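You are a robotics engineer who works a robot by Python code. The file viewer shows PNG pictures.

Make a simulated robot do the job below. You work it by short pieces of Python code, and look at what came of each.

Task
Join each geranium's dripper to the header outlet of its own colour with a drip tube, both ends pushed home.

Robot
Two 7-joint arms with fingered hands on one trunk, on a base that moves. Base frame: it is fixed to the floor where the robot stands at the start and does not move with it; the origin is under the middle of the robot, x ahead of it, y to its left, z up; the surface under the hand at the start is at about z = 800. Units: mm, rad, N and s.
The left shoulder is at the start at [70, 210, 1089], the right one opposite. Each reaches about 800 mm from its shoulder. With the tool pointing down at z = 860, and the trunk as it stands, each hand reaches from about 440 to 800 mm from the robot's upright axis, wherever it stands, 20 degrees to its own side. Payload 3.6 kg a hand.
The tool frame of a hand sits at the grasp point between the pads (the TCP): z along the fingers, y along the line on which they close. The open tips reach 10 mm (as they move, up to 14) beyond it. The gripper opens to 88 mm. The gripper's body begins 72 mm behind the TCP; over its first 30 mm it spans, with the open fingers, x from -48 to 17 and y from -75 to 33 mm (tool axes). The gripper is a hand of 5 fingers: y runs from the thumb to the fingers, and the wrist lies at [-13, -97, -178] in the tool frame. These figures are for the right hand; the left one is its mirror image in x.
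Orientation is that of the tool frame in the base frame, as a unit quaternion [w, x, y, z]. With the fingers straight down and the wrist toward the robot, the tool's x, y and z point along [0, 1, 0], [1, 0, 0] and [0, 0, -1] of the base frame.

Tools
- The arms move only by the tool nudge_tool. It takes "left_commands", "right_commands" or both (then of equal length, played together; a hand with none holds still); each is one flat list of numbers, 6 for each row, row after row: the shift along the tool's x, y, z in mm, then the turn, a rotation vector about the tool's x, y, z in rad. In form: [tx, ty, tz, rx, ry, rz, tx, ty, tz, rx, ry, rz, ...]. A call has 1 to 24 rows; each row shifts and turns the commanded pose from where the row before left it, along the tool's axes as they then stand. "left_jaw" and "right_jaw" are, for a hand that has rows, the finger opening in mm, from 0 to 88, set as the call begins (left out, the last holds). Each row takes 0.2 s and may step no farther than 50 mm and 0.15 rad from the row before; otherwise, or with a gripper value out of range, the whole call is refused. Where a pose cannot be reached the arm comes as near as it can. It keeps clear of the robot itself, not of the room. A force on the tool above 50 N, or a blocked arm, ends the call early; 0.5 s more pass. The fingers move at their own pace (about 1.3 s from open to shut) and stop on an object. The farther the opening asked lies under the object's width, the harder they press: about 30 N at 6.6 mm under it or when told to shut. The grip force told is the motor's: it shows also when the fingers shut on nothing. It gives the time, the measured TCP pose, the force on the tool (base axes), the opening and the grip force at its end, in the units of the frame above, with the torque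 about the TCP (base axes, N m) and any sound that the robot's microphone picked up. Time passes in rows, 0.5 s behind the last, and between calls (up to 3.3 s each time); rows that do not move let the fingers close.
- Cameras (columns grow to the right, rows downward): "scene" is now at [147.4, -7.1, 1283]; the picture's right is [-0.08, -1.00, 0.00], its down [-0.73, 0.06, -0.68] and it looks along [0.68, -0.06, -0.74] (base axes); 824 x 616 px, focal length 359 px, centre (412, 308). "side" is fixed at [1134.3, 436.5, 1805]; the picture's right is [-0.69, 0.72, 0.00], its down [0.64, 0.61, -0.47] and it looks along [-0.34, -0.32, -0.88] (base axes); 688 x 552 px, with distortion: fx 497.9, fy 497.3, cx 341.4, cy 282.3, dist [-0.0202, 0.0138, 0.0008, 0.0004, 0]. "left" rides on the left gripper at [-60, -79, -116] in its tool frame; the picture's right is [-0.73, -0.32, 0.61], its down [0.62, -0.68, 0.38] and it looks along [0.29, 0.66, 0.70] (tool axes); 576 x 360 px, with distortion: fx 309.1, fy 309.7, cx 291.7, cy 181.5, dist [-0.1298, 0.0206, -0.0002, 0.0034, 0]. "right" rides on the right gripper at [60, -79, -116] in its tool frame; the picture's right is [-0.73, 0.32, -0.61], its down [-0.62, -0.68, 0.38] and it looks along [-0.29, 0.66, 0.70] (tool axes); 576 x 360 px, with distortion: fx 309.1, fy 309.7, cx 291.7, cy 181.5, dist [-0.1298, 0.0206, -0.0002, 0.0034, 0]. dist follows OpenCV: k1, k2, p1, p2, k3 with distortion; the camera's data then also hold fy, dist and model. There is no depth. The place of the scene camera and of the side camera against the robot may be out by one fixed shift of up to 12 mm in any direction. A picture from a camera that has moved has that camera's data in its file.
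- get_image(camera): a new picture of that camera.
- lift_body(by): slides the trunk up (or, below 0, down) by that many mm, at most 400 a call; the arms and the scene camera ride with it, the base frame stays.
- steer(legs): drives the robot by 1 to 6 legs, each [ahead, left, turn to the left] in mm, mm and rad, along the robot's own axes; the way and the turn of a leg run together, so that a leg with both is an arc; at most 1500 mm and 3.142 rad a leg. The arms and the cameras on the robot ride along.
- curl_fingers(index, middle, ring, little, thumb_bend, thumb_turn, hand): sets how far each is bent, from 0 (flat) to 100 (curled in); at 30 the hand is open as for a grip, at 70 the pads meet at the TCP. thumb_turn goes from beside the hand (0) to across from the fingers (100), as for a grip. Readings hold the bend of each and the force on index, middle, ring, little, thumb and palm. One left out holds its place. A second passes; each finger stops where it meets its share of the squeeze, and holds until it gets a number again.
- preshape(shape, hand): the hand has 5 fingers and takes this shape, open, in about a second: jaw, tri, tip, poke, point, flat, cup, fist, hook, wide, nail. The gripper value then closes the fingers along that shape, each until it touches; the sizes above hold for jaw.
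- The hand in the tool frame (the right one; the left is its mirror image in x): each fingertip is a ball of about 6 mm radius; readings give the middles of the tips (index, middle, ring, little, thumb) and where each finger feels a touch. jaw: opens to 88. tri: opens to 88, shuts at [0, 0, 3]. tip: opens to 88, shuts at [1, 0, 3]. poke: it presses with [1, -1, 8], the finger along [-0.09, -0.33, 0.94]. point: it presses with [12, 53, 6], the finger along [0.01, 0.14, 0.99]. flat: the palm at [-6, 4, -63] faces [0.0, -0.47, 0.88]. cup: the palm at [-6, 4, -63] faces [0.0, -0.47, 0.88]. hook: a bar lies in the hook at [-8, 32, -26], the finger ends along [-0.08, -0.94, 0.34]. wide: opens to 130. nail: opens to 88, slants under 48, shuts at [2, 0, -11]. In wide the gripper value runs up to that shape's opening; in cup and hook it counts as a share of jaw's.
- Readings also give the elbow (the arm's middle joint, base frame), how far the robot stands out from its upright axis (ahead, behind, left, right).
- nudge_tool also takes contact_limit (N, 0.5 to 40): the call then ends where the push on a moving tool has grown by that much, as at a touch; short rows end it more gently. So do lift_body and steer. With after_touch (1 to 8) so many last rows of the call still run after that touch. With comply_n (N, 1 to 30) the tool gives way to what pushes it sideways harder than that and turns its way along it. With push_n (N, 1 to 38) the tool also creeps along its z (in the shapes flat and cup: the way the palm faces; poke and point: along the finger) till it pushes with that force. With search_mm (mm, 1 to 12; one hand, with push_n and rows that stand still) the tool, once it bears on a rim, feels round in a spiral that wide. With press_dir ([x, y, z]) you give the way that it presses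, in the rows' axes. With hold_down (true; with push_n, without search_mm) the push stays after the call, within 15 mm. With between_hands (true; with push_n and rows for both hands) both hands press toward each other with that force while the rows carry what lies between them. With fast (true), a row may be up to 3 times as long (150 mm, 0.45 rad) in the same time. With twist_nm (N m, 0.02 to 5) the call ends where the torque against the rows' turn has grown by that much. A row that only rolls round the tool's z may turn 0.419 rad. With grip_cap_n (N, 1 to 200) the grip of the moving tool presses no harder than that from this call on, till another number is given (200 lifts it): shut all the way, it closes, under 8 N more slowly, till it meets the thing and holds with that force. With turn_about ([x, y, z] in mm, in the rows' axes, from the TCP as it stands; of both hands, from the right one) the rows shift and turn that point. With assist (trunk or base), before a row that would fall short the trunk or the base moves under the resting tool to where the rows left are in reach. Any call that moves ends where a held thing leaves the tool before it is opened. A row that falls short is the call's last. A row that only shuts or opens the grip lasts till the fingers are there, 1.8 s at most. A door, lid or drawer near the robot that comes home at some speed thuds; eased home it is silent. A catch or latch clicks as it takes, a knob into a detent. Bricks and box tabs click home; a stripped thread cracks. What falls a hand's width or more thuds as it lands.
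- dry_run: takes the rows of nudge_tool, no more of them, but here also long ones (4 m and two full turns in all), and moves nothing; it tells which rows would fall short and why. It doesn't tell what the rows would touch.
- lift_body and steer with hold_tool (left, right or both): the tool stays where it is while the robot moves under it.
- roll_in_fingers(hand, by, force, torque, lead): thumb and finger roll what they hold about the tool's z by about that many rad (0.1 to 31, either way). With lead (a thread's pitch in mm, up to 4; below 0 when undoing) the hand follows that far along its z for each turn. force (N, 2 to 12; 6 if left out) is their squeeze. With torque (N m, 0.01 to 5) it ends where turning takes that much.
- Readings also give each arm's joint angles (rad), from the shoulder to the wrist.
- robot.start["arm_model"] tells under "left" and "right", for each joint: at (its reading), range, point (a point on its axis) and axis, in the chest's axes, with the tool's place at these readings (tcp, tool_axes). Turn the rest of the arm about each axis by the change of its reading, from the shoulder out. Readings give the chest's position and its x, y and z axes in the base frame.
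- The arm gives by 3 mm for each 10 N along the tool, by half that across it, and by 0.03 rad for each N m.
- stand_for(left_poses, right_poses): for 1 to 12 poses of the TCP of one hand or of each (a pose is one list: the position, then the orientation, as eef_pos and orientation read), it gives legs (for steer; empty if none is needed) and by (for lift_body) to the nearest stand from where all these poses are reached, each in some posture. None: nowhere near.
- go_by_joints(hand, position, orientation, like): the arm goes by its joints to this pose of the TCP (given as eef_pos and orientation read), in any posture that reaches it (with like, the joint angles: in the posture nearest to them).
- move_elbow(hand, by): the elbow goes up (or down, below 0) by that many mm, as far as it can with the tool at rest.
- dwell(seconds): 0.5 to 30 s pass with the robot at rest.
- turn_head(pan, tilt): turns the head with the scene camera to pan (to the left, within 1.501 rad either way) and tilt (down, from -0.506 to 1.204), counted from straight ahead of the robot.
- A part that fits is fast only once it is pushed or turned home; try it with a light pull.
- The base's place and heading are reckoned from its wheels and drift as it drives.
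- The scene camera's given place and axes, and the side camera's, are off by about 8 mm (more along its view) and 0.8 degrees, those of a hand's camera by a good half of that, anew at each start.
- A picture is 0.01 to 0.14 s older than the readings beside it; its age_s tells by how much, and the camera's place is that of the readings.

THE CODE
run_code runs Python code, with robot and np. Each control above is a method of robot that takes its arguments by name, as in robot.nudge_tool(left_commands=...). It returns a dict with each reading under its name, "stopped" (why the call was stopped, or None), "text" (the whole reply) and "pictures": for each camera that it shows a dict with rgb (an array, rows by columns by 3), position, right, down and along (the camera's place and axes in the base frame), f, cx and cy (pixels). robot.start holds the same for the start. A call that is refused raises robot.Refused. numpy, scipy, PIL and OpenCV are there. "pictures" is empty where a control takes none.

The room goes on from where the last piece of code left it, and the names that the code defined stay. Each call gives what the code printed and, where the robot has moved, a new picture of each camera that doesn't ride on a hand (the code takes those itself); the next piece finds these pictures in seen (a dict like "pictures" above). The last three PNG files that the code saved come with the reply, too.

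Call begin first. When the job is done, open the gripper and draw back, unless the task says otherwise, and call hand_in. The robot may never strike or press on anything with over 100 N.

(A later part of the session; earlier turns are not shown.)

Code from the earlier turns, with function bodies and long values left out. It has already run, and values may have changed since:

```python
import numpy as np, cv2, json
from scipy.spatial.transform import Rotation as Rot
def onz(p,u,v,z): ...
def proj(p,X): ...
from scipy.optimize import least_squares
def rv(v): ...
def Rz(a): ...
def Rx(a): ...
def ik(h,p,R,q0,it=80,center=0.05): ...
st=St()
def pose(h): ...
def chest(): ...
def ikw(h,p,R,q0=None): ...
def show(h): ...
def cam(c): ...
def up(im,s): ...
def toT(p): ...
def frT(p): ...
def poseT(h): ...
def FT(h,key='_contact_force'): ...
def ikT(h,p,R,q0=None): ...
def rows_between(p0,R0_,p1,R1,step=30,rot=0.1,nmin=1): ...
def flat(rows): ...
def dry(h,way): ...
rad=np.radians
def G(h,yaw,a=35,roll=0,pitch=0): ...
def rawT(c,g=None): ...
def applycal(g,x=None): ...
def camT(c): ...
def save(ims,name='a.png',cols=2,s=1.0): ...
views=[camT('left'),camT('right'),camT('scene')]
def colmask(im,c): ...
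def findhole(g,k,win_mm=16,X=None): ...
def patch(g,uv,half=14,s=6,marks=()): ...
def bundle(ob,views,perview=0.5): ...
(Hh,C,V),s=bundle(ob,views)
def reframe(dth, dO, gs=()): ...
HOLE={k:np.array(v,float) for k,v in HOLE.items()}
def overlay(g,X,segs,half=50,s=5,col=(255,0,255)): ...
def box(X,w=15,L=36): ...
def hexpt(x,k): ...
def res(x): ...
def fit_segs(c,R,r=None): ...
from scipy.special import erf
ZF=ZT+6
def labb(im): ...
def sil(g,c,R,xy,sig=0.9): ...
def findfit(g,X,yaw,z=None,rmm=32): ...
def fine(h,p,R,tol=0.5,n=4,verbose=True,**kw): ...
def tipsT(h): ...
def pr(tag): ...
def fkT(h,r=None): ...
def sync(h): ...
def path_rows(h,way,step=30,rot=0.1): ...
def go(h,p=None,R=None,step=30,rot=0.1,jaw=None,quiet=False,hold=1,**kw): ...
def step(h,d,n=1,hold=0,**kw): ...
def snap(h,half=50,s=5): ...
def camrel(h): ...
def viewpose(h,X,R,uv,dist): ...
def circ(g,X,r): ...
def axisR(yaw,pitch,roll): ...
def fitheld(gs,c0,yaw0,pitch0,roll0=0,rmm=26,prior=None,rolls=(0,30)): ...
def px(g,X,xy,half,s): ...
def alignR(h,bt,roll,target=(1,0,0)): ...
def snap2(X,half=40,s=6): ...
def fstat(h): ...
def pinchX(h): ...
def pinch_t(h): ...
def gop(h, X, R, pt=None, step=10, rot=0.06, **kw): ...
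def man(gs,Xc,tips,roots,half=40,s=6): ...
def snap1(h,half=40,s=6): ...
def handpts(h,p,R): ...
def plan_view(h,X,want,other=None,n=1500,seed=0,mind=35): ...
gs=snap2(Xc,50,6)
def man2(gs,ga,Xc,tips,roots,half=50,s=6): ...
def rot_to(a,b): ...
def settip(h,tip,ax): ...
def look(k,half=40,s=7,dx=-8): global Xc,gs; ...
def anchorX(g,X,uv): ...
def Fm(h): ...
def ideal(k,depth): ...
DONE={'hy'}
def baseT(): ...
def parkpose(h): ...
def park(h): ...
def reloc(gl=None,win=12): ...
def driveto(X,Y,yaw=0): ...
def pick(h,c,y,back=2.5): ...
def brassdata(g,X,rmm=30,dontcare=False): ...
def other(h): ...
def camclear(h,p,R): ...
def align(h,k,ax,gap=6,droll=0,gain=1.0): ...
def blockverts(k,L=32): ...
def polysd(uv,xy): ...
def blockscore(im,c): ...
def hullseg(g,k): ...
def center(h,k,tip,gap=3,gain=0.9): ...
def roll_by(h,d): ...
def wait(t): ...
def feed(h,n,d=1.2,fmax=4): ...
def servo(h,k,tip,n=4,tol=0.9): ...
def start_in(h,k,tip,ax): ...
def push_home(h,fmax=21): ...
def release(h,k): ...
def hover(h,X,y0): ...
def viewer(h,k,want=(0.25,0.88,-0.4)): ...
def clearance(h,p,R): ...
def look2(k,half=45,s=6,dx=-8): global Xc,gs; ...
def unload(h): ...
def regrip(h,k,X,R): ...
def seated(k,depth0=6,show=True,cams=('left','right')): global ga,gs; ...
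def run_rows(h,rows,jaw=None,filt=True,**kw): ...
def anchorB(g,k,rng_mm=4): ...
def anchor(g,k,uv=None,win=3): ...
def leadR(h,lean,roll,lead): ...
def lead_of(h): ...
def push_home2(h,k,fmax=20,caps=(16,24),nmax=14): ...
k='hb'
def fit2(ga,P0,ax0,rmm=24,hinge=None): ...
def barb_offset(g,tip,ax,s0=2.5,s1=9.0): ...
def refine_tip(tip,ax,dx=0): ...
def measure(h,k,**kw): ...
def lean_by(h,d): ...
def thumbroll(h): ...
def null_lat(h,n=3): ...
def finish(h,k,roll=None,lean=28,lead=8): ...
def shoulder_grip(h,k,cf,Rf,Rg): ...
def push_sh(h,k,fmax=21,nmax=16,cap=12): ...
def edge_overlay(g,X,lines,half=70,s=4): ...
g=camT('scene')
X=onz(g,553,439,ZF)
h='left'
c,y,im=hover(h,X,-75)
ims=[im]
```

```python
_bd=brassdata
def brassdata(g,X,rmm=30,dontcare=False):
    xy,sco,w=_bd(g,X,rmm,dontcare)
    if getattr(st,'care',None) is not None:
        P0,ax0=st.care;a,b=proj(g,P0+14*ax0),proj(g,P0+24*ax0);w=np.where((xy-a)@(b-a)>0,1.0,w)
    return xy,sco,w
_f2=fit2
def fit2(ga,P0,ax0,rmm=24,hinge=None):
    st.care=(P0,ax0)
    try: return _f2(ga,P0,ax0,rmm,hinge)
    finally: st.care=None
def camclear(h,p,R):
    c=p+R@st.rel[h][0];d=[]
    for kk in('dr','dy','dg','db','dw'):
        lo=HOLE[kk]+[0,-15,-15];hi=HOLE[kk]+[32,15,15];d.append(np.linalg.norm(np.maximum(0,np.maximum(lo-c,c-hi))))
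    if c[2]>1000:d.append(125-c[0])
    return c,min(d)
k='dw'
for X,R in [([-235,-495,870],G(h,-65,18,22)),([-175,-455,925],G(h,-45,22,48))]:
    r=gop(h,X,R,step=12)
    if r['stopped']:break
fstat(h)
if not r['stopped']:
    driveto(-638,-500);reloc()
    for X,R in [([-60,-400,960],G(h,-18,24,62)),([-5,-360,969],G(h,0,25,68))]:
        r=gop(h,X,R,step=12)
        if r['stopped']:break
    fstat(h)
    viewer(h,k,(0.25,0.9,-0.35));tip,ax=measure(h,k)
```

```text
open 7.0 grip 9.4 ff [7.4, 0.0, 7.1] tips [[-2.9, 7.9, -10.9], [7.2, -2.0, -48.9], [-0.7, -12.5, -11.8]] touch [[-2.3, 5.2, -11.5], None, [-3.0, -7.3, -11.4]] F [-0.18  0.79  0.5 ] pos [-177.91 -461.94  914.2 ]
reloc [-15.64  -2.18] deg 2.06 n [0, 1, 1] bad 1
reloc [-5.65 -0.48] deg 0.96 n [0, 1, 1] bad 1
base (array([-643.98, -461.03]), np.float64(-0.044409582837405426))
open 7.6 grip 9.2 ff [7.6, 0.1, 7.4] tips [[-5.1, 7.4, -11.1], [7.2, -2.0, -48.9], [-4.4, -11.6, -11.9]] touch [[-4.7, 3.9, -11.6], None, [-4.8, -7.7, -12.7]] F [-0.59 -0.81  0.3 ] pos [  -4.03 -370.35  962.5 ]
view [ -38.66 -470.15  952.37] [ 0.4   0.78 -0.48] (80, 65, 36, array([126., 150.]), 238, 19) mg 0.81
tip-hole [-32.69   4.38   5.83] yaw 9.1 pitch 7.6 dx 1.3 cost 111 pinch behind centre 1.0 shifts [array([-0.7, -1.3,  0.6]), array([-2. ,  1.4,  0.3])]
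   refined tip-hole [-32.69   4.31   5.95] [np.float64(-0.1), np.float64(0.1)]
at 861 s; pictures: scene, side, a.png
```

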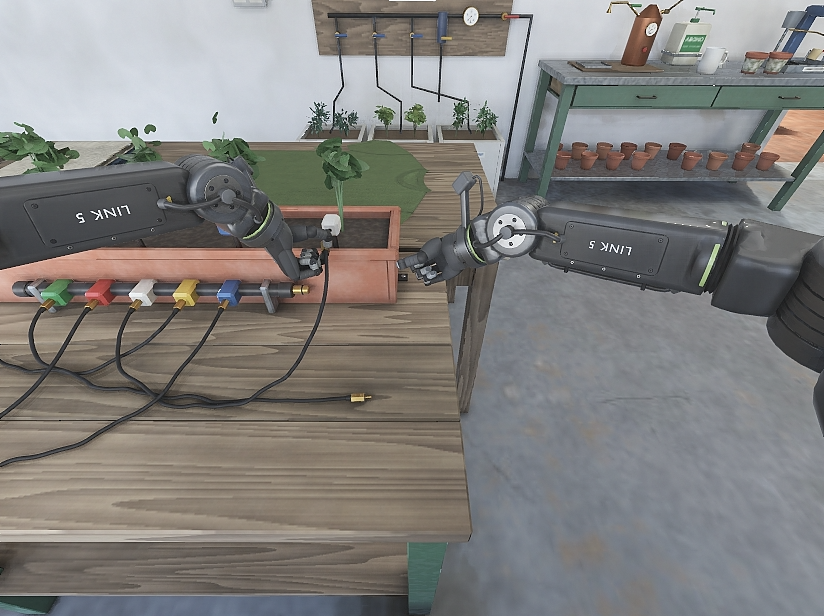

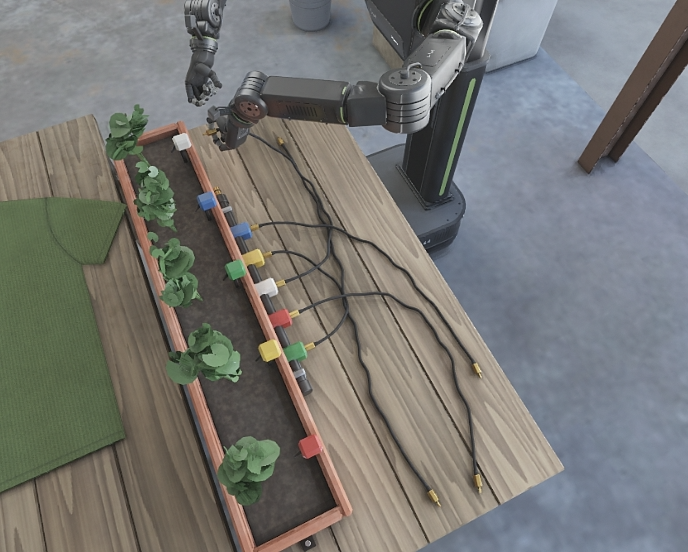

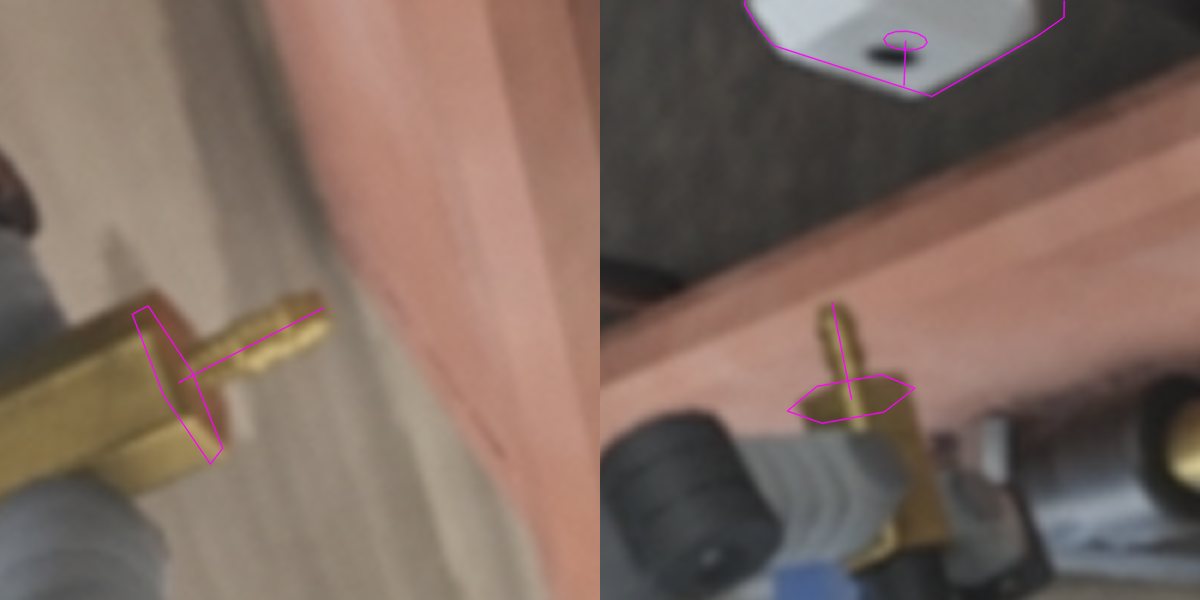

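```python
def reframe_cmd(dth,dO,gl=()):
    reframe(dth,dO,gl)
    for hh in('left','right'):
        p,R=st.cmd[hh];st.cmd[hh]=(Rz(-dth)@(p-dO),Rz(-dth)@R)
for dO,dt in[((-5.65,-0.48,0),0.96),((-15.64,-2.18,0),2.06)]:
    reframe_cmd(-rad(dt),-Rz(-rad(dt))@np.array(dO))
print(baseT())
def reloc(win=10):
    gl=[camT(c) for c in('left','right','scene')];b=np.r_[baseT()[0],0]
    ob=[(i,k,f[0]) for i,g in enumerate(gl) for k in HOLE if k not in DONE and (HOLE[k]-g['position'])[0]>0.3*np.linalg.norm(HOLE[k]-g['position']) for f in[findhole(g,k,win)] if f is not None]
    def res(x):
        V=x[3:].reshape(-1,6);o=[]
        for i,k,uv in ob:
            g=applycal(gl[i],st.cal[gl[i]['name']]+V[i]);o+=list((proj(g,Rz(x[2])@HOLE[k]+[x[0],x[1],0])-uv)/0.3)
        o=np.array(o);o=np.sign(o)*np.sqrt(4*np.log1p(o**2/4))
        return np.r_[o,(V[:,:3]/0.6).ravel(),(V[:,3:]/0.002).ravel(),((Rz(x[2])@b+[x[0],x[1],0])-b)[:2]/3,x[2]/rad(0.2)]
    s=least_squares(res,np.zeros(3+6*len(gl)),x_scale='jac');x=s.x
    e=np.linalg.norm(s.fun[:2*len(ob)].reshape(-1,2),axis=1)*0.3
    print('reloc',x[:2],'deg %.2f'%np.degrees(x[2]),[(o[0],o[1],round(float(ee),1)) for o,ee in zip(ob,e)])
    reframe_cmd(x[2],np.array([x[0],x[1],0]));print('base',baseT())
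reloc()
tip,ax=measure(h,k,ax0=(1,0.2,0.1))
```

```text
(array([-640.07, -497.18]), np.float64(0.008299360572823322))
reloc [-2.56  0.5 ] deg 0.03 [(0, 'dw', 0.0), (1, 'dw', 0.0), (2, 'dw', 0.0)]
base (array([-637.79, -497.33]), np.float64(0.007740415501342246))
tip-hole [-32.4    1.29   5.3 ] yaw 10.3 pitch 7.3 dx 0.9 cost 110 pinch behind centre 1.2 shifts [array([-0.8, -1.6,  0.7]), array([-1.9,  1.2,  0.2])]
   refined tip-hole [-32.4    1.17   5.45] [np.float64(-0.2), np.float64(0.1)]
at 866 s; pictures: a.png
```

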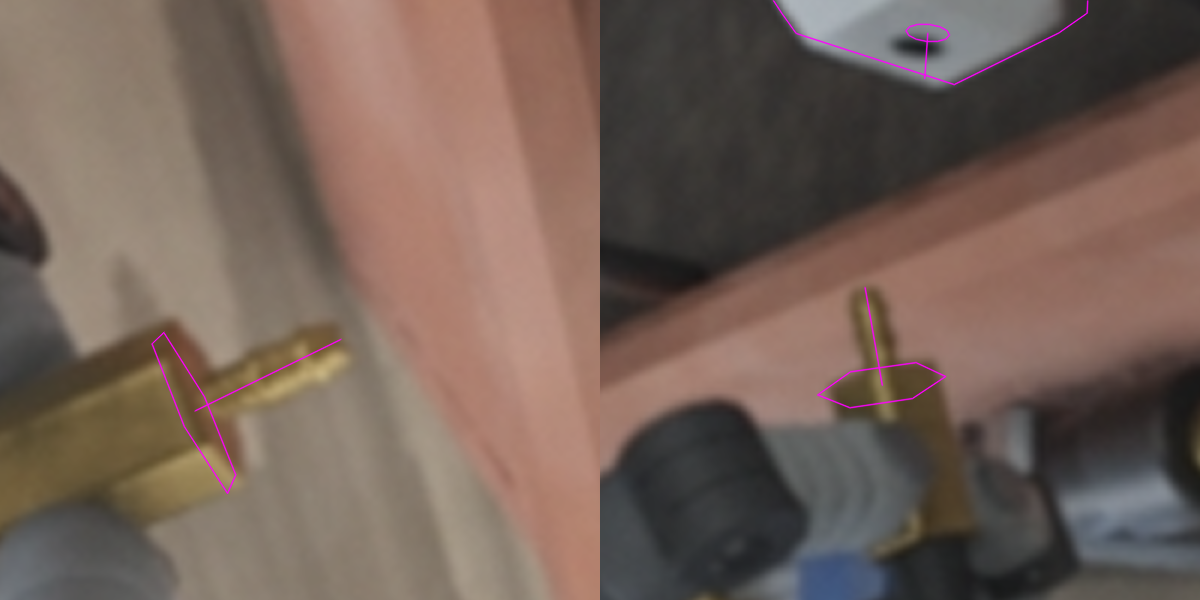

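```python
DIM={'h':(15,4,46),'d':(15,4,32)}
def blockverts(k,L=None):
    w,c,L=DIM[k[0]];v=[];f=w-c
    for a in(1,-1):
        for b in(1,-1):
            v+=[[0,f*a,f*b],[c,w*a,f*b],[c,f*a,w*b],[L-c,w*a,f*b],[L-c,f*a,w*b],[L,f*a,f*b]]
    return HOLE[k]+np.array(v,float)
sets={'d':[(7,'dy'),(8,'dg'),(15,'db'),(16,'dw'),(9,'dy')],'h':[(5,'hy'),(4,'hg'),(6,'hg'),(13,'hy'),(14,'hy')]}
for t in('d','h'):
    data=[]
    for i,kk in sets[t]:
        g=applycal(views[i],st.cal[views[i]['name']]+V[i]);f=findhole(g,kk,3)
        if f is None:continue
        g=anchorX(g,HOLE[kk],f[0]);H_,W_=g['rgb'].shape[:2];yy,xx=np.mgrid[:H_,:W_];xy=np.c_[xx.ravel(),yy.ravel()].astype(float)
        d=polysd(proj(g,blockverts(kk)),xy);m=np.abs(d)<7
        if t=='h': m&=((xy-proj(g,HOLE[kk]+[14,0,0]))@(proj(g,HOLE[kk]+[-10,0,0])-proj(g,HOLE[kk]))>0)
        l=labb(g['rgb']).reshape(-1,3);fg=np.median(l[m&(d<-3)],0);bg=np.median(l[m&(d>3)],0);wv=(fg-bg)*[0.15 if kk[1]!='w' else 1,1,1]
        data.append((g,kk,xy[m],np.clip((l[m]-bg)@wv/((fg-bg)@wv),0,1)))
    def res(x):
        DIM[t]=tuple(x);return np.concatenate([0.5*(1-erf(polysd(proj(g,blockverts(kk)),xy)/1.3))-s_ for g,kk,xy,s_ in data]+[[(x[2]-(46 if t=='h' else 32))*0.1]])
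    s=least_squares(res,DIM[t],loss='soft_l1',f_scale=0.3,diff_step=1e-3);DIM[t]=tuple(s.x);print(t,len(data),s.x)
ga=[anchorB(g,k) for g in gs];print([g['shift'] for g in ga])
save([overlay(a,HOLE[k]+[10,0,0],[hullseg(a,k)]+ideal(k,0)[1:],55,5) for a in ga],'a.png')
```

```text
d 4 [14.21  5.18 34.56]
h 5 [15.91  4.94 45.14]
[array([-0.5 ,  0.03, -0.24]), array([-0.35, -0.11, -0.48])]
at 866 s; pictures: a.png
```

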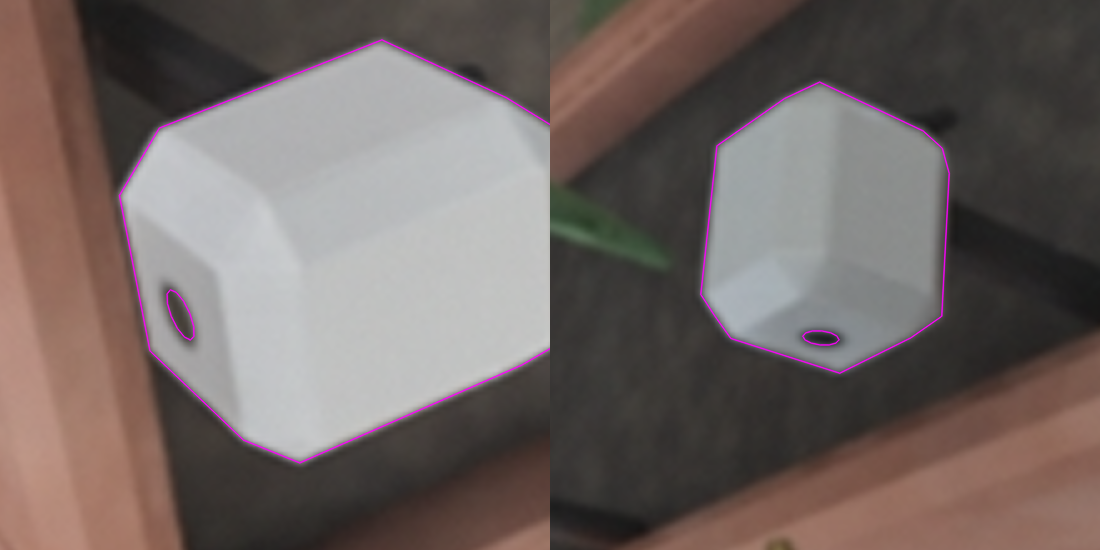

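```python
def rimclear(h,p,R):
    s=1 if h=='right' else -1
    loc=np.array([[3,22,-20],[5,42,-42],[8,35,-65],[10,20,-90],[-8,35,-25],[-8,48,-50]],float);loc[:,0]*=s;P_=p+loc@R.T
    return (np.hypot(np.clip(43-P_[:,0],0,None),np.clip(P_[:,2]-928,0,None))-9).min()
def align(h,k,ax,gap=6,droll=0,gain=1.0):
    s=1 if h=='right' else -1
    w=Rot.from_matrix(rot_to(ax,[1,0,0])).as_rotvec()*gain
    R=Rx(s*rad(droll))@rv(w)@st.cmd[h][1];pe=HOLE[k]+[11,0,0]-R@st.tt
    q,e,mg,_=ikT(h,pe,R);c,d=camclear(h,pe,R);rc=rimclear(h,pe,R) if k[0]=='d' else 99
    print('end ik %.1f %.2f'%(e,mg),'cam',c,'clear %.0f rim %.0f'%(d,rc),'lean %.0f roll %.0f'%(np.degrees(np.arcsin(R[0,2])),np.degrees(np.arctan2(-R[2,1],-s*R[1,1]))))
    if e>2 or d<28 or rc<2: print('not moved');return False
    gop(h,HOLE[k]+[-gap,0,0],R,pt=st.tt,step=4,rot=0.03);return True
tip,ax=measure(h,k,ax0=(1,0.15,0.1),show=False)
align(h,k,ax,gap=10,droll=2,gain=0.75);wait(3);tip,ax=measure(h,k,show=False)
if ax[0]<np.cos(rad(3.5)): align(h,k,ax,gap=7,droll=0,gain=0.8);wait(2);tip,ax=measure(h,k,show=False)
tip,ax,ok=servo(h,k,tip,tol=1.0)
if ok and ax[0]>np.cos(rad(7)): start_in(h,k,tip,ax);fstat(h);print(lead_of(h));look2(k)
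```

```text
tip-hole [-30.79   1.93   3.39] yaw 9.3 pitch 6.9 dx -0.8 cost 106 pinch behind centre 2.6 shifts [array([-0.5,  0. , -0.2]), array([-0.3, -0. , -0.3])]
   refined tip-hole [-30.74   1.67   3.34] [np.float64(-0.2), np.float64(-0.2)]
end ik 0.0 0.42 cam [  63.14 -276.11 1078.78] clear 62 rim 12 lean 19 roll 70
tip-hole [-9.44 -1.43 -2.59] yaw 4.3 pitch -2.5 dx -0.5 cost 111 pinch behind centre 4.2 shifts [array([-1.4,  0.4, -0.5]), array([-0.4, -0.1, -0.5])]
   refined tip-hole [-9.42 -1.55 -2.45] [np.float64(-0.2), np.float64(0.1)]
end ik 0.0 0.41 cam [  63.86 -275.18 1080.98] clear 61 rim 10 lean 17 roll 70
tip-hole [-8.53 -0.36  2.43] yaw 0.4 pitch 5.0 dx -1.2 cost 114 pinch behind centre 5.0 shifts [array([-0.9,  0.3, -0.3]), array([-0.4, -0.1, -0.5])]
   refined tip-hole [-8.53 -0.56  2.48] [np.float64(-0.2), np.float64(-0.1)]
tip-hole [-4.59  0.67  0.82] yaw 0.9 pitch 6.2 dx -1.0 cost 121 pinch behind centre 4.7 shifts [array([-1.2, -0.5,  0.4]), array([-0.5, -0.1, -0.5])]
   refined tip-hole [-4.59  0.44  0.82] [np.float64(-0.2), np.float64(-0.1)]
-0.3/-0.4 F[-0.4, 0.1, -0.5] | 0.9/1.5 F[-0.7, 0.1, 0.4] | 2.1/0.7 F[-1.3, -0.1, -0.3] | 3.3/2.0 F[-3.5, 0.2, -1.8] | 4.5/2.4 F[-4.1, -0.2, -1.7]
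open 6.6 grip 9.1 ff [8.4, 0.0, 7.3] tips [[-4.0, 7.9, -10.4], [7.2, -2.0, -48.9], [-2.8, -10.5, -11.8]] touch [[-3.9, 3.9, -10.8], None, [-3.1, -7.5, -11.5]] F [-4.99 -0.35 -1.4 ] pos [  27.67 -370.77  960.8 ]
-1.491447590409546
at 898 s; pictures: scene, side, a.png
```

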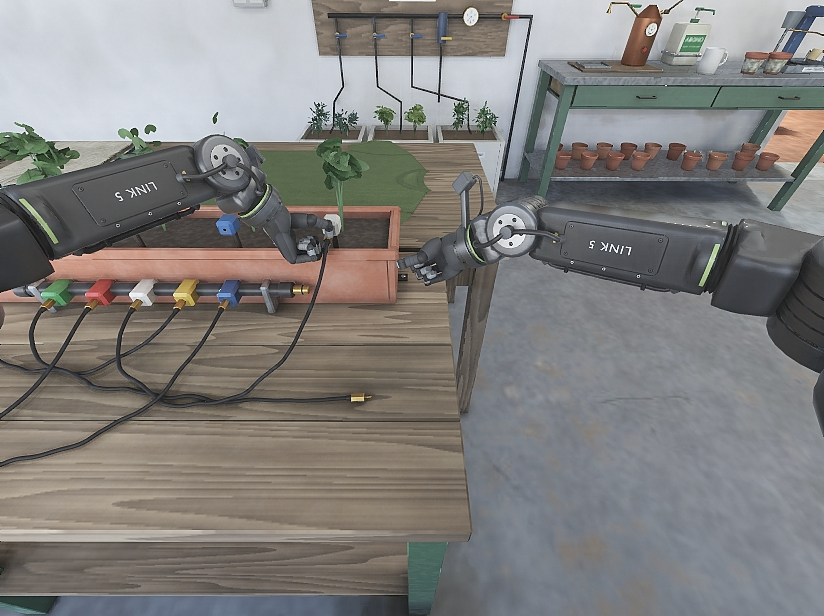

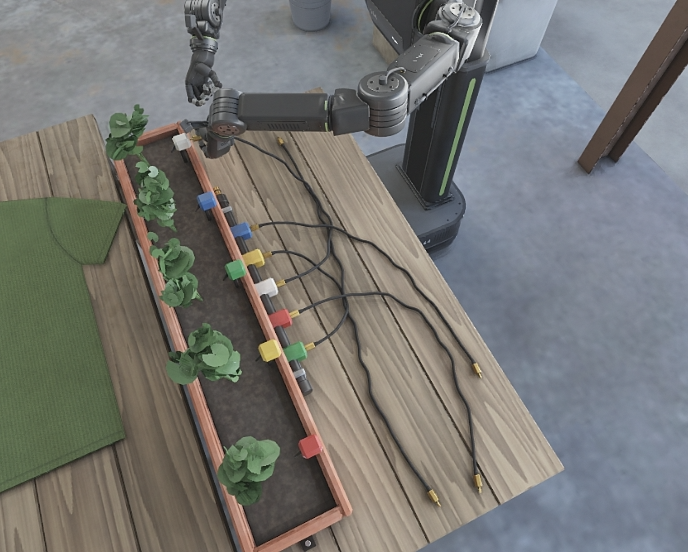

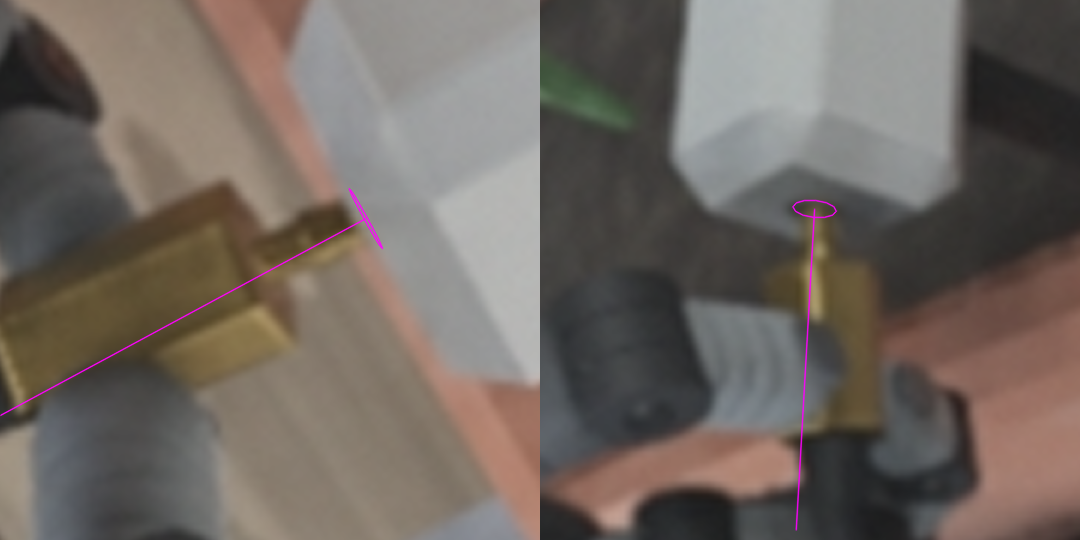

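```python
import inspect
look2(k);print(Fm(h),pinchX(h)-HOLE[k])
```

```text
[-4.08 -0.16 -1.67] [-22.52  -0.33  -4.27]
at 898 s; pictures: a.png
```

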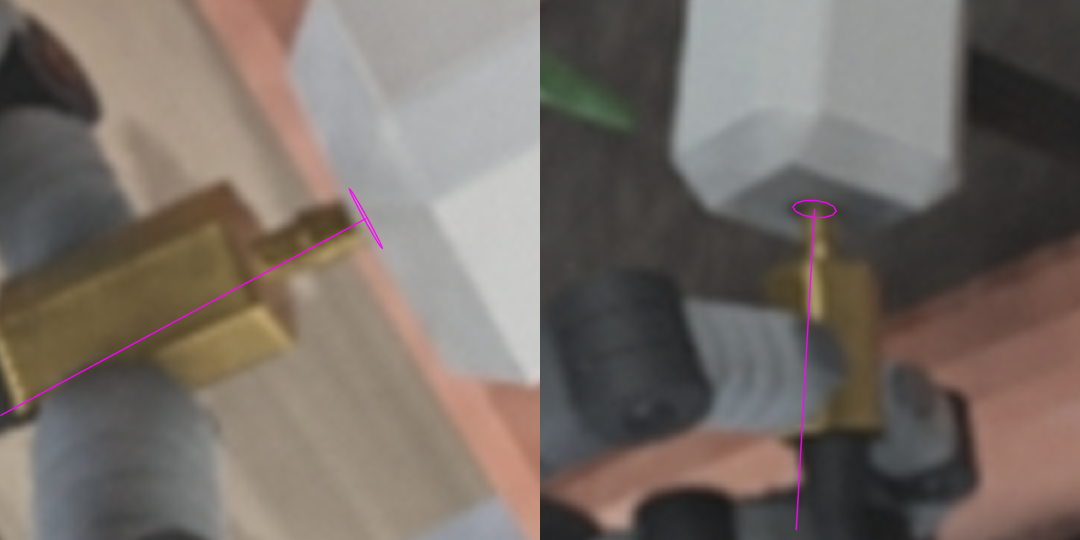

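```python
step(h,[0,-0.3,2],hold=2,filt=False,jaw=0,grip_cap_n=16);print(Fm(h),pinchX(h)-HOLE[k])
s=feed(h,6,1.2,9);fstat(h);print(lead_of(h),pinchX(h)-HOLE[k])
look2(k)
```

```text
[-2.86 -0.37 -1.41] [-21.9    0.17  -1.71]
5.7/3.6 F[-4.0, -0.1, -1.5] | 6.9/3.9 F[-5.1, 0.3, -1.5] | 8.1/6.4 F[-5.8, 0.1, -2.0] | 9.3/6.5 F[-7.2, 0.1, -2.2] | 10.5/6.5 F[-8.9, 0.2, -2.4] | 11.7/8.5 F[-10.2, 0.4, -2.3]
open 6.4 grip 16.2 ff [15.1, 0.0, 13.9] tips [[-3.2, 7.9, -10.5], [7.2, -2.0, -48.9], [-0.7, -9.5, -11.4]] touch [[-2.7, 5.3, -11.3], None, [-2.1, -7.0, -12.1]] F [-10.12  -0.01  -1.4 ] pos [  33.76 -370.23  962.8 ]
-2.591703299158894 [-17.77  -0.15  -2.93]
at 904 s; pictures: scene, side, a.png
```

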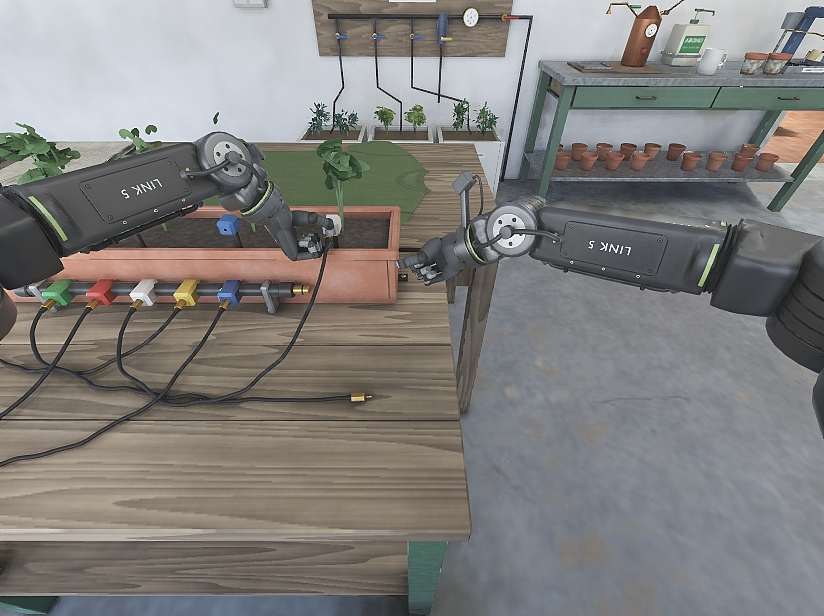

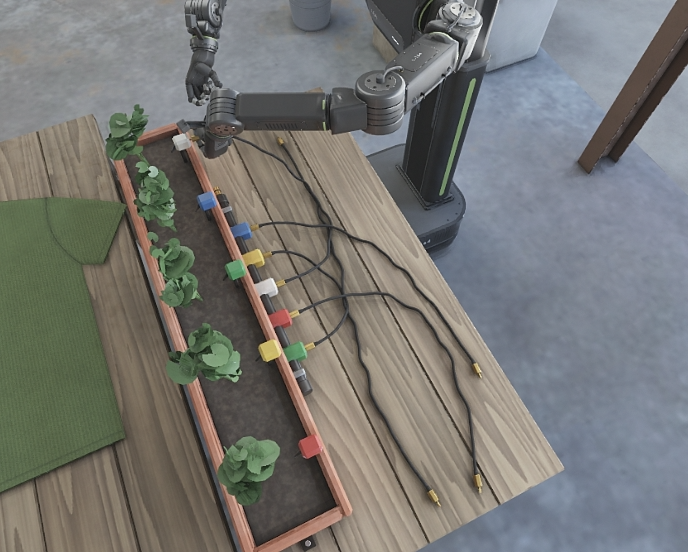

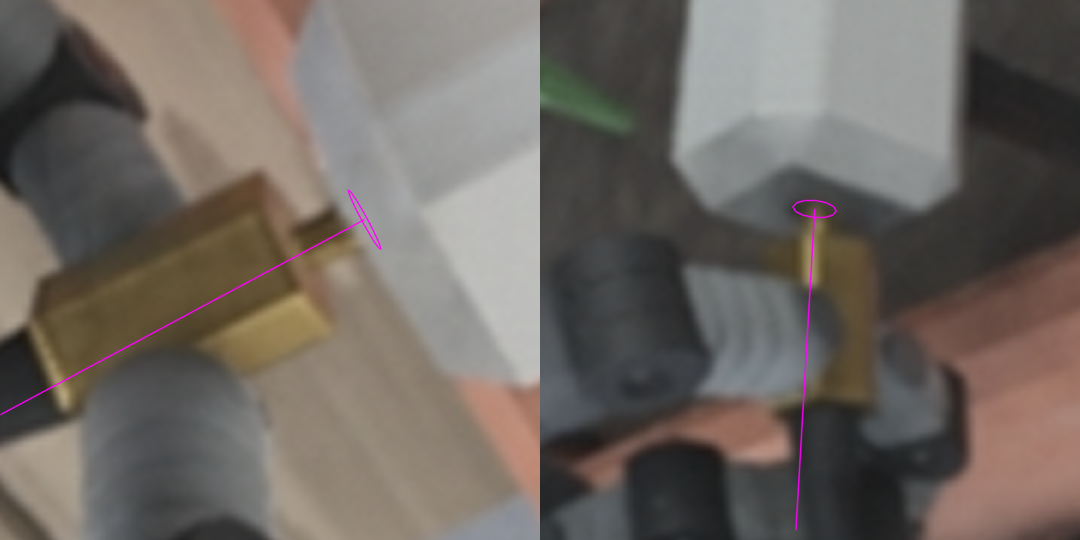

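```python
xs,(cf,Rf)=seated(k,7);print(cf-HOLE[k],Rf[:,0]);print(thumbroll(h))
```

```text
depth 5.8 yaw 2.3 pitch -0.5 roll 51 off [ 0.12 -0.35] cost 51
[-16.17  -0.65  -0.2 ] [ 1.    0.04 -0.01]
69.65710314084858
at 904 s; pictures: a.png
```

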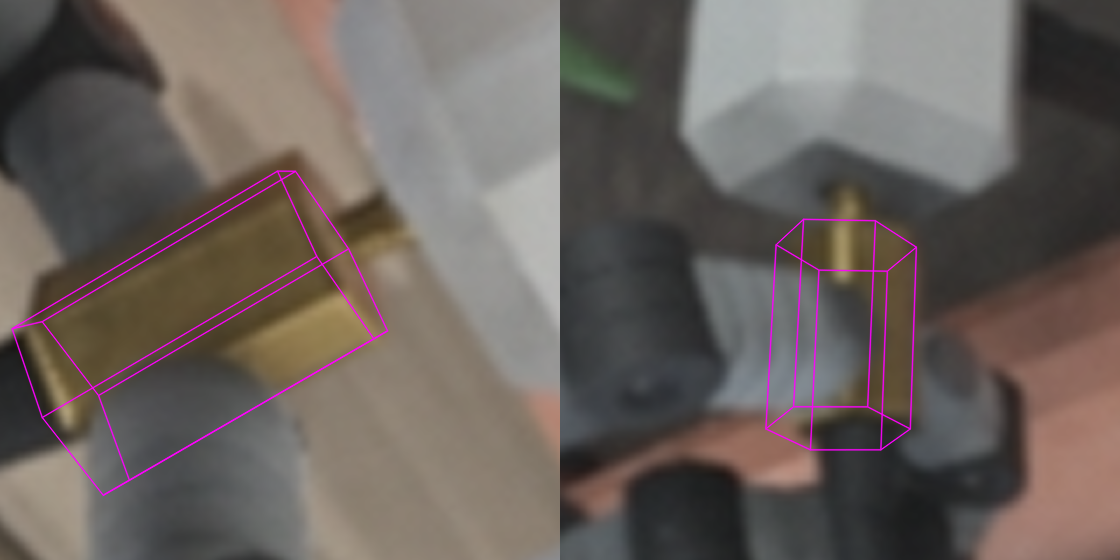

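```python
def axesinfo(k,X=None):
    X=HOLE[k]+[-16,0,0] if X is None else X
    for g in ga:
        p0=proj(g,X);print(g['name'],'pos',(g['position']-X).round(0),[ (n,(proj(g,X+d)-p0).round(2).tolist()) for n,d in(('X',[1,0,0]),('Y',[0,1,0]),('Z',[0,0,1]))])
axesinfo(k)
def showpose(k,d,yw,pt,ro,oy=0,oz=0,half=40,s=7):
    Rf=axisR(yw,pt,ro);c=HOLE[k]+[3,oy,oz]+Rf@[d-25,0,0]
    save([overlay(g,HOLE[k]+[-10,0,0],fit_segs(c,Rf)[:8],half,s) for g in ga],'a.png');return c,Rf
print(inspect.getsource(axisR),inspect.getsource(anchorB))
showpose(k,6,-2,4,20)
```

```text
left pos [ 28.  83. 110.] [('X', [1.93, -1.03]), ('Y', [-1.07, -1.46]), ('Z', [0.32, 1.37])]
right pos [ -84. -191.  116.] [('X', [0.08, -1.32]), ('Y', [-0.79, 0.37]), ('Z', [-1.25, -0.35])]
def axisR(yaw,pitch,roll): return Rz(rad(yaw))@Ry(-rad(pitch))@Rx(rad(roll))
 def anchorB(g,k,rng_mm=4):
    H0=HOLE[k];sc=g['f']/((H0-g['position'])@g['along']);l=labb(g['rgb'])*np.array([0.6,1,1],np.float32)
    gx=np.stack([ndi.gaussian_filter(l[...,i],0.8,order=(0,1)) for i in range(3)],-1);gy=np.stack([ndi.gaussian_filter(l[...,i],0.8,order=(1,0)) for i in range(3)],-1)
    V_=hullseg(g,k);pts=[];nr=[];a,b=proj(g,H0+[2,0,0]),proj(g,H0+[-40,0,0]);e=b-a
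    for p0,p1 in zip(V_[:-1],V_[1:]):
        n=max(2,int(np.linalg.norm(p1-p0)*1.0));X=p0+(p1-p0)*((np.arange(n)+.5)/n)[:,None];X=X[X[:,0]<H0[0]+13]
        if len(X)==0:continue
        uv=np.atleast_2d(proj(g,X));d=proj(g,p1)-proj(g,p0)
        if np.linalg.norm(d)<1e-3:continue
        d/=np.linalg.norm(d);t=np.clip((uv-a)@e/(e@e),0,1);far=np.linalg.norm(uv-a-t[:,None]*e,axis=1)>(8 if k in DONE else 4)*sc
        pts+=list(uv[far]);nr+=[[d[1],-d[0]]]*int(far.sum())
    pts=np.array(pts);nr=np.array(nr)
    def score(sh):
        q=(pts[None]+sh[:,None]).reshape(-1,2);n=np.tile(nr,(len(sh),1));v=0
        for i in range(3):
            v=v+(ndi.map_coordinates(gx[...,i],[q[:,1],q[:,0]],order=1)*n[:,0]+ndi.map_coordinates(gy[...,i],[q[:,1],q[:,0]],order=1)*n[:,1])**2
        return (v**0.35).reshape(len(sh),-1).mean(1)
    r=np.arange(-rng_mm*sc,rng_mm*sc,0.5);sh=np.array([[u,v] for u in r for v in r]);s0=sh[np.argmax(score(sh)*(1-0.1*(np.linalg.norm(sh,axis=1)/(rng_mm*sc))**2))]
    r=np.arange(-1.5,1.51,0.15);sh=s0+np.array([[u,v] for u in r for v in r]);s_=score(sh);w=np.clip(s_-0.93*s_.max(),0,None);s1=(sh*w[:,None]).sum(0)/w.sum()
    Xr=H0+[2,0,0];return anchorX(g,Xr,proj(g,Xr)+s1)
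at 904 s; pictures: a.png
```

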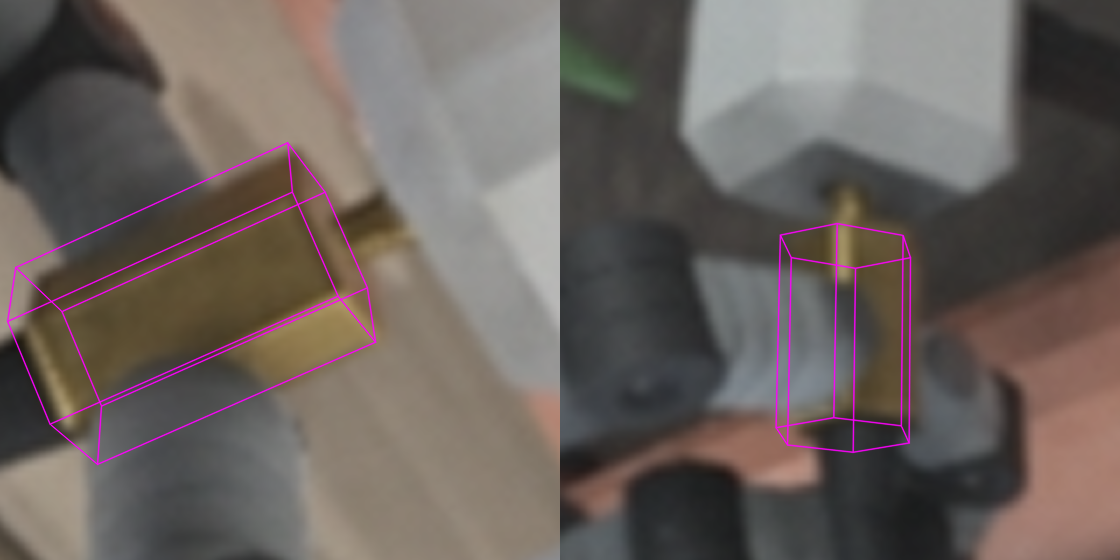

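```python
step(h,[0,0,1.3],hold=3,filt=False,jaw=0,grip_cap_n=22);print(Fm(h),pinchX(h)-HOLE[k])
s=feed(h,5,1.2,15);fstat(h);print(s,lead_of(h),pinchX(h)-HOLE[k])
look2(k)
```

```text
[-10.66   0.65  -3.27] [-18.44   0.95  -1.75]
12.9/10.0 F[-11.8, 0.4, -3.5] | 14.1/9.7 F[-13.8, 0.6, -3.8] | 15.3/9.7 F[-14.2, 0.9, -3.3] | 16.5/12.0 F[-15.4, 0.5, -3.1]
open 6.3 grip 22.3 ff [21.4, 0.1, 18.5] tips [[-3.2, 7.9, -10.5], [7.2, -2.0, -48.9], [-1.1, -9.4, -11.5]] touch [[-2.4, 5.2, -10.7], None, [-1.2, -6.9, -12.4]] F [-15.07   1.26  -3.2 ] pos [  37.34 -371.25  964.6 ]
False -2.2121276214497527 [-14.03  -1.05  -1.14]
at 909 s; pictures: scene, side, a.png
```

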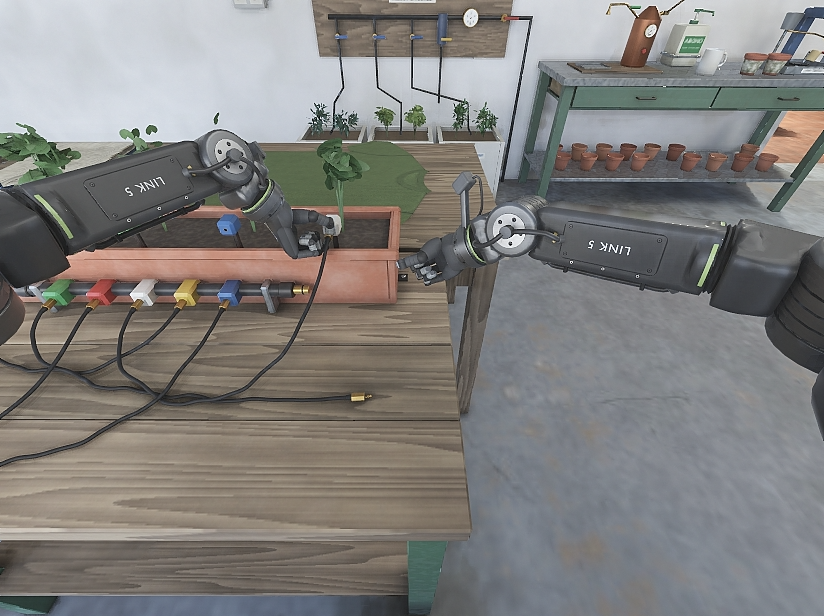

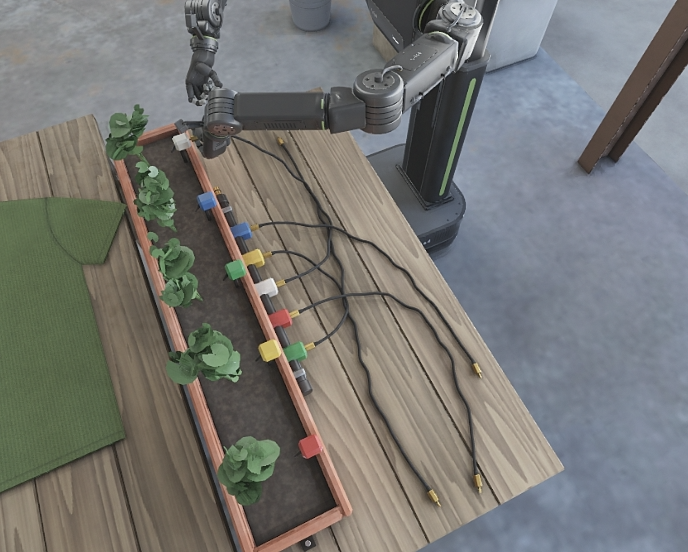

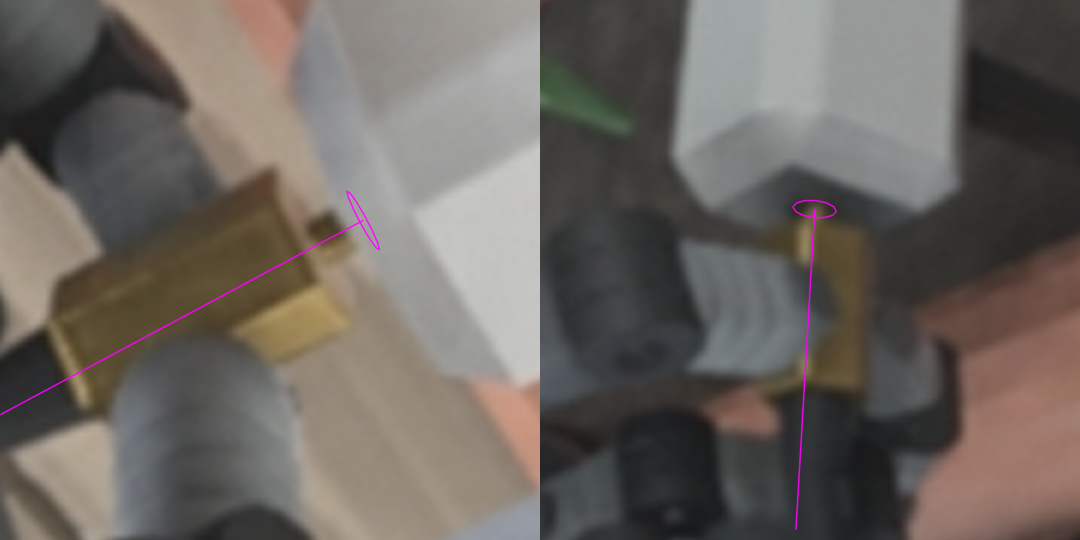

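```python
step(h,[0,0,-0.3],hold=2,filt=False,jaw=0,grip_cap_n=26)
s=feed(h,4,1.2,19);fstat(h);print(s,lead_of(h),pinchX(h)-HOLE[k])
if s: feed(h,2,1.0,15)
look2(k)
```

```text
> heard: snap
17.7/12.0 F[-15.2, 0.5, -3.1] | 18.9/15.0 F[-12.0, 0.1, -2.3]
open 6.4 grip 25.7 ff [23.9, 0.0, 22.1] tips [[-3.2, 7.9, -10.5], [7.2, -2.0, -48.9], [-1.7, -10.4, -11.9]] touch [[-2.9, 5.3, -11.3], None, [-1.6, -7.4, -11.7]] F [-10.96   1.39  -2.  ] pos [  40.36 -371.63  964.9 ]
True -1.7510131369541355 [-10.79  -1.34  -0.28]
19.9/15.2 F[-13.0, -0.1, -2.4] | 20.9/15.5 F[-14.1, -0.0, -1.1]
at 913 s; pictures: scene, side, a.png
```

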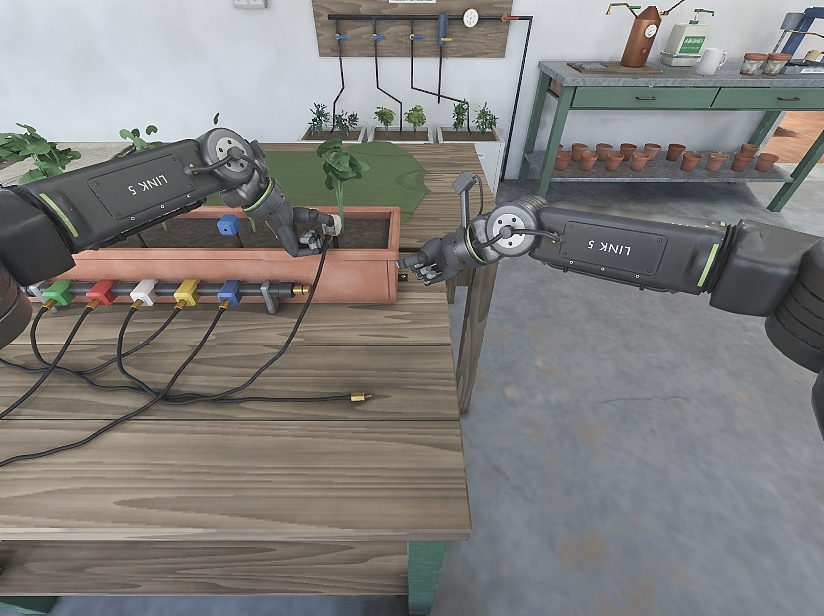

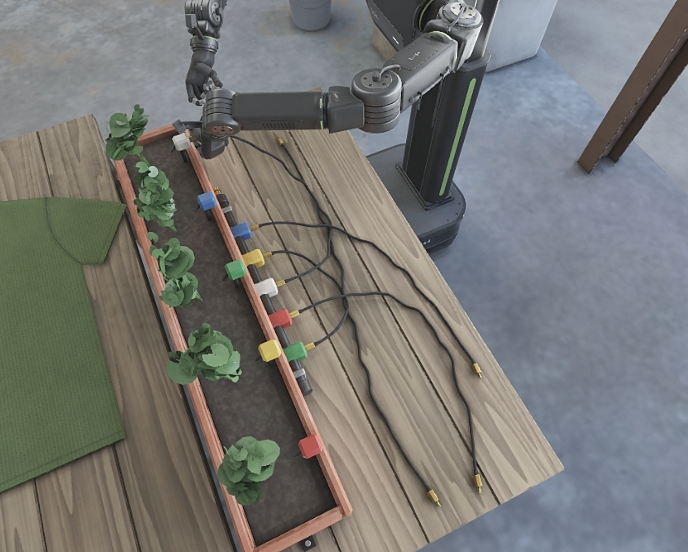

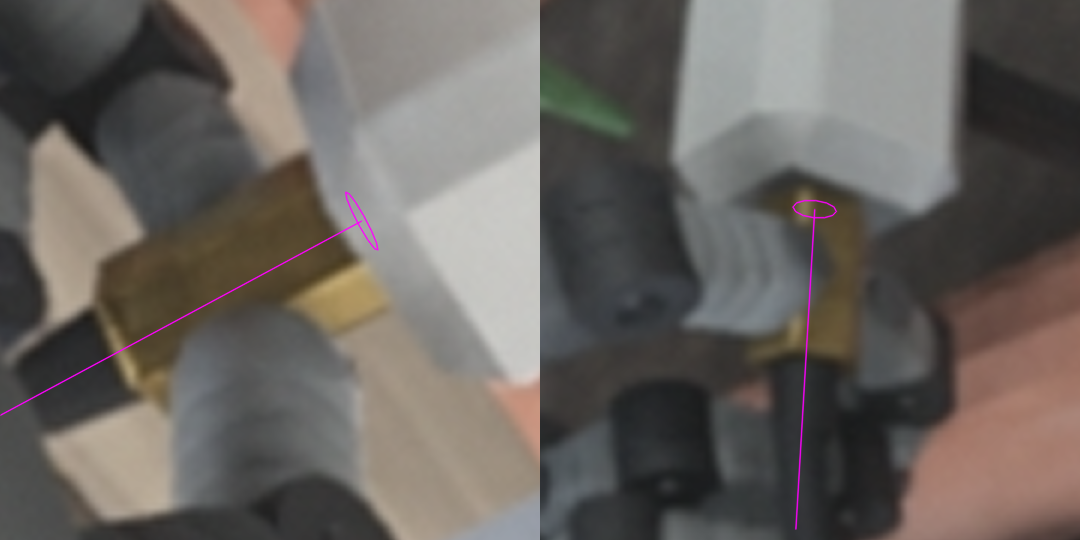

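```python
release(h,k);DONE.add(k)
xs,_=seated(k,12)
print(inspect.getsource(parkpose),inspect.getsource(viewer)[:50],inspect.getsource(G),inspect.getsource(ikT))
```

```text
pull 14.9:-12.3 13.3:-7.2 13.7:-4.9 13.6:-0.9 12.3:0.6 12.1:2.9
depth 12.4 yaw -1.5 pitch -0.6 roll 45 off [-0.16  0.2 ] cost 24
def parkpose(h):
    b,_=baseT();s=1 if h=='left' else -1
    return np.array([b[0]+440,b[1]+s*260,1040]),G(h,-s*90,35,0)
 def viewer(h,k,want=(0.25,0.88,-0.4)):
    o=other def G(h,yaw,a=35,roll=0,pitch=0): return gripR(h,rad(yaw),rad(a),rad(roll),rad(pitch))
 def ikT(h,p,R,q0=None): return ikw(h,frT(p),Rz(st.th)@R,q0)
at 923 s; pictures: scene, side, a.png
```

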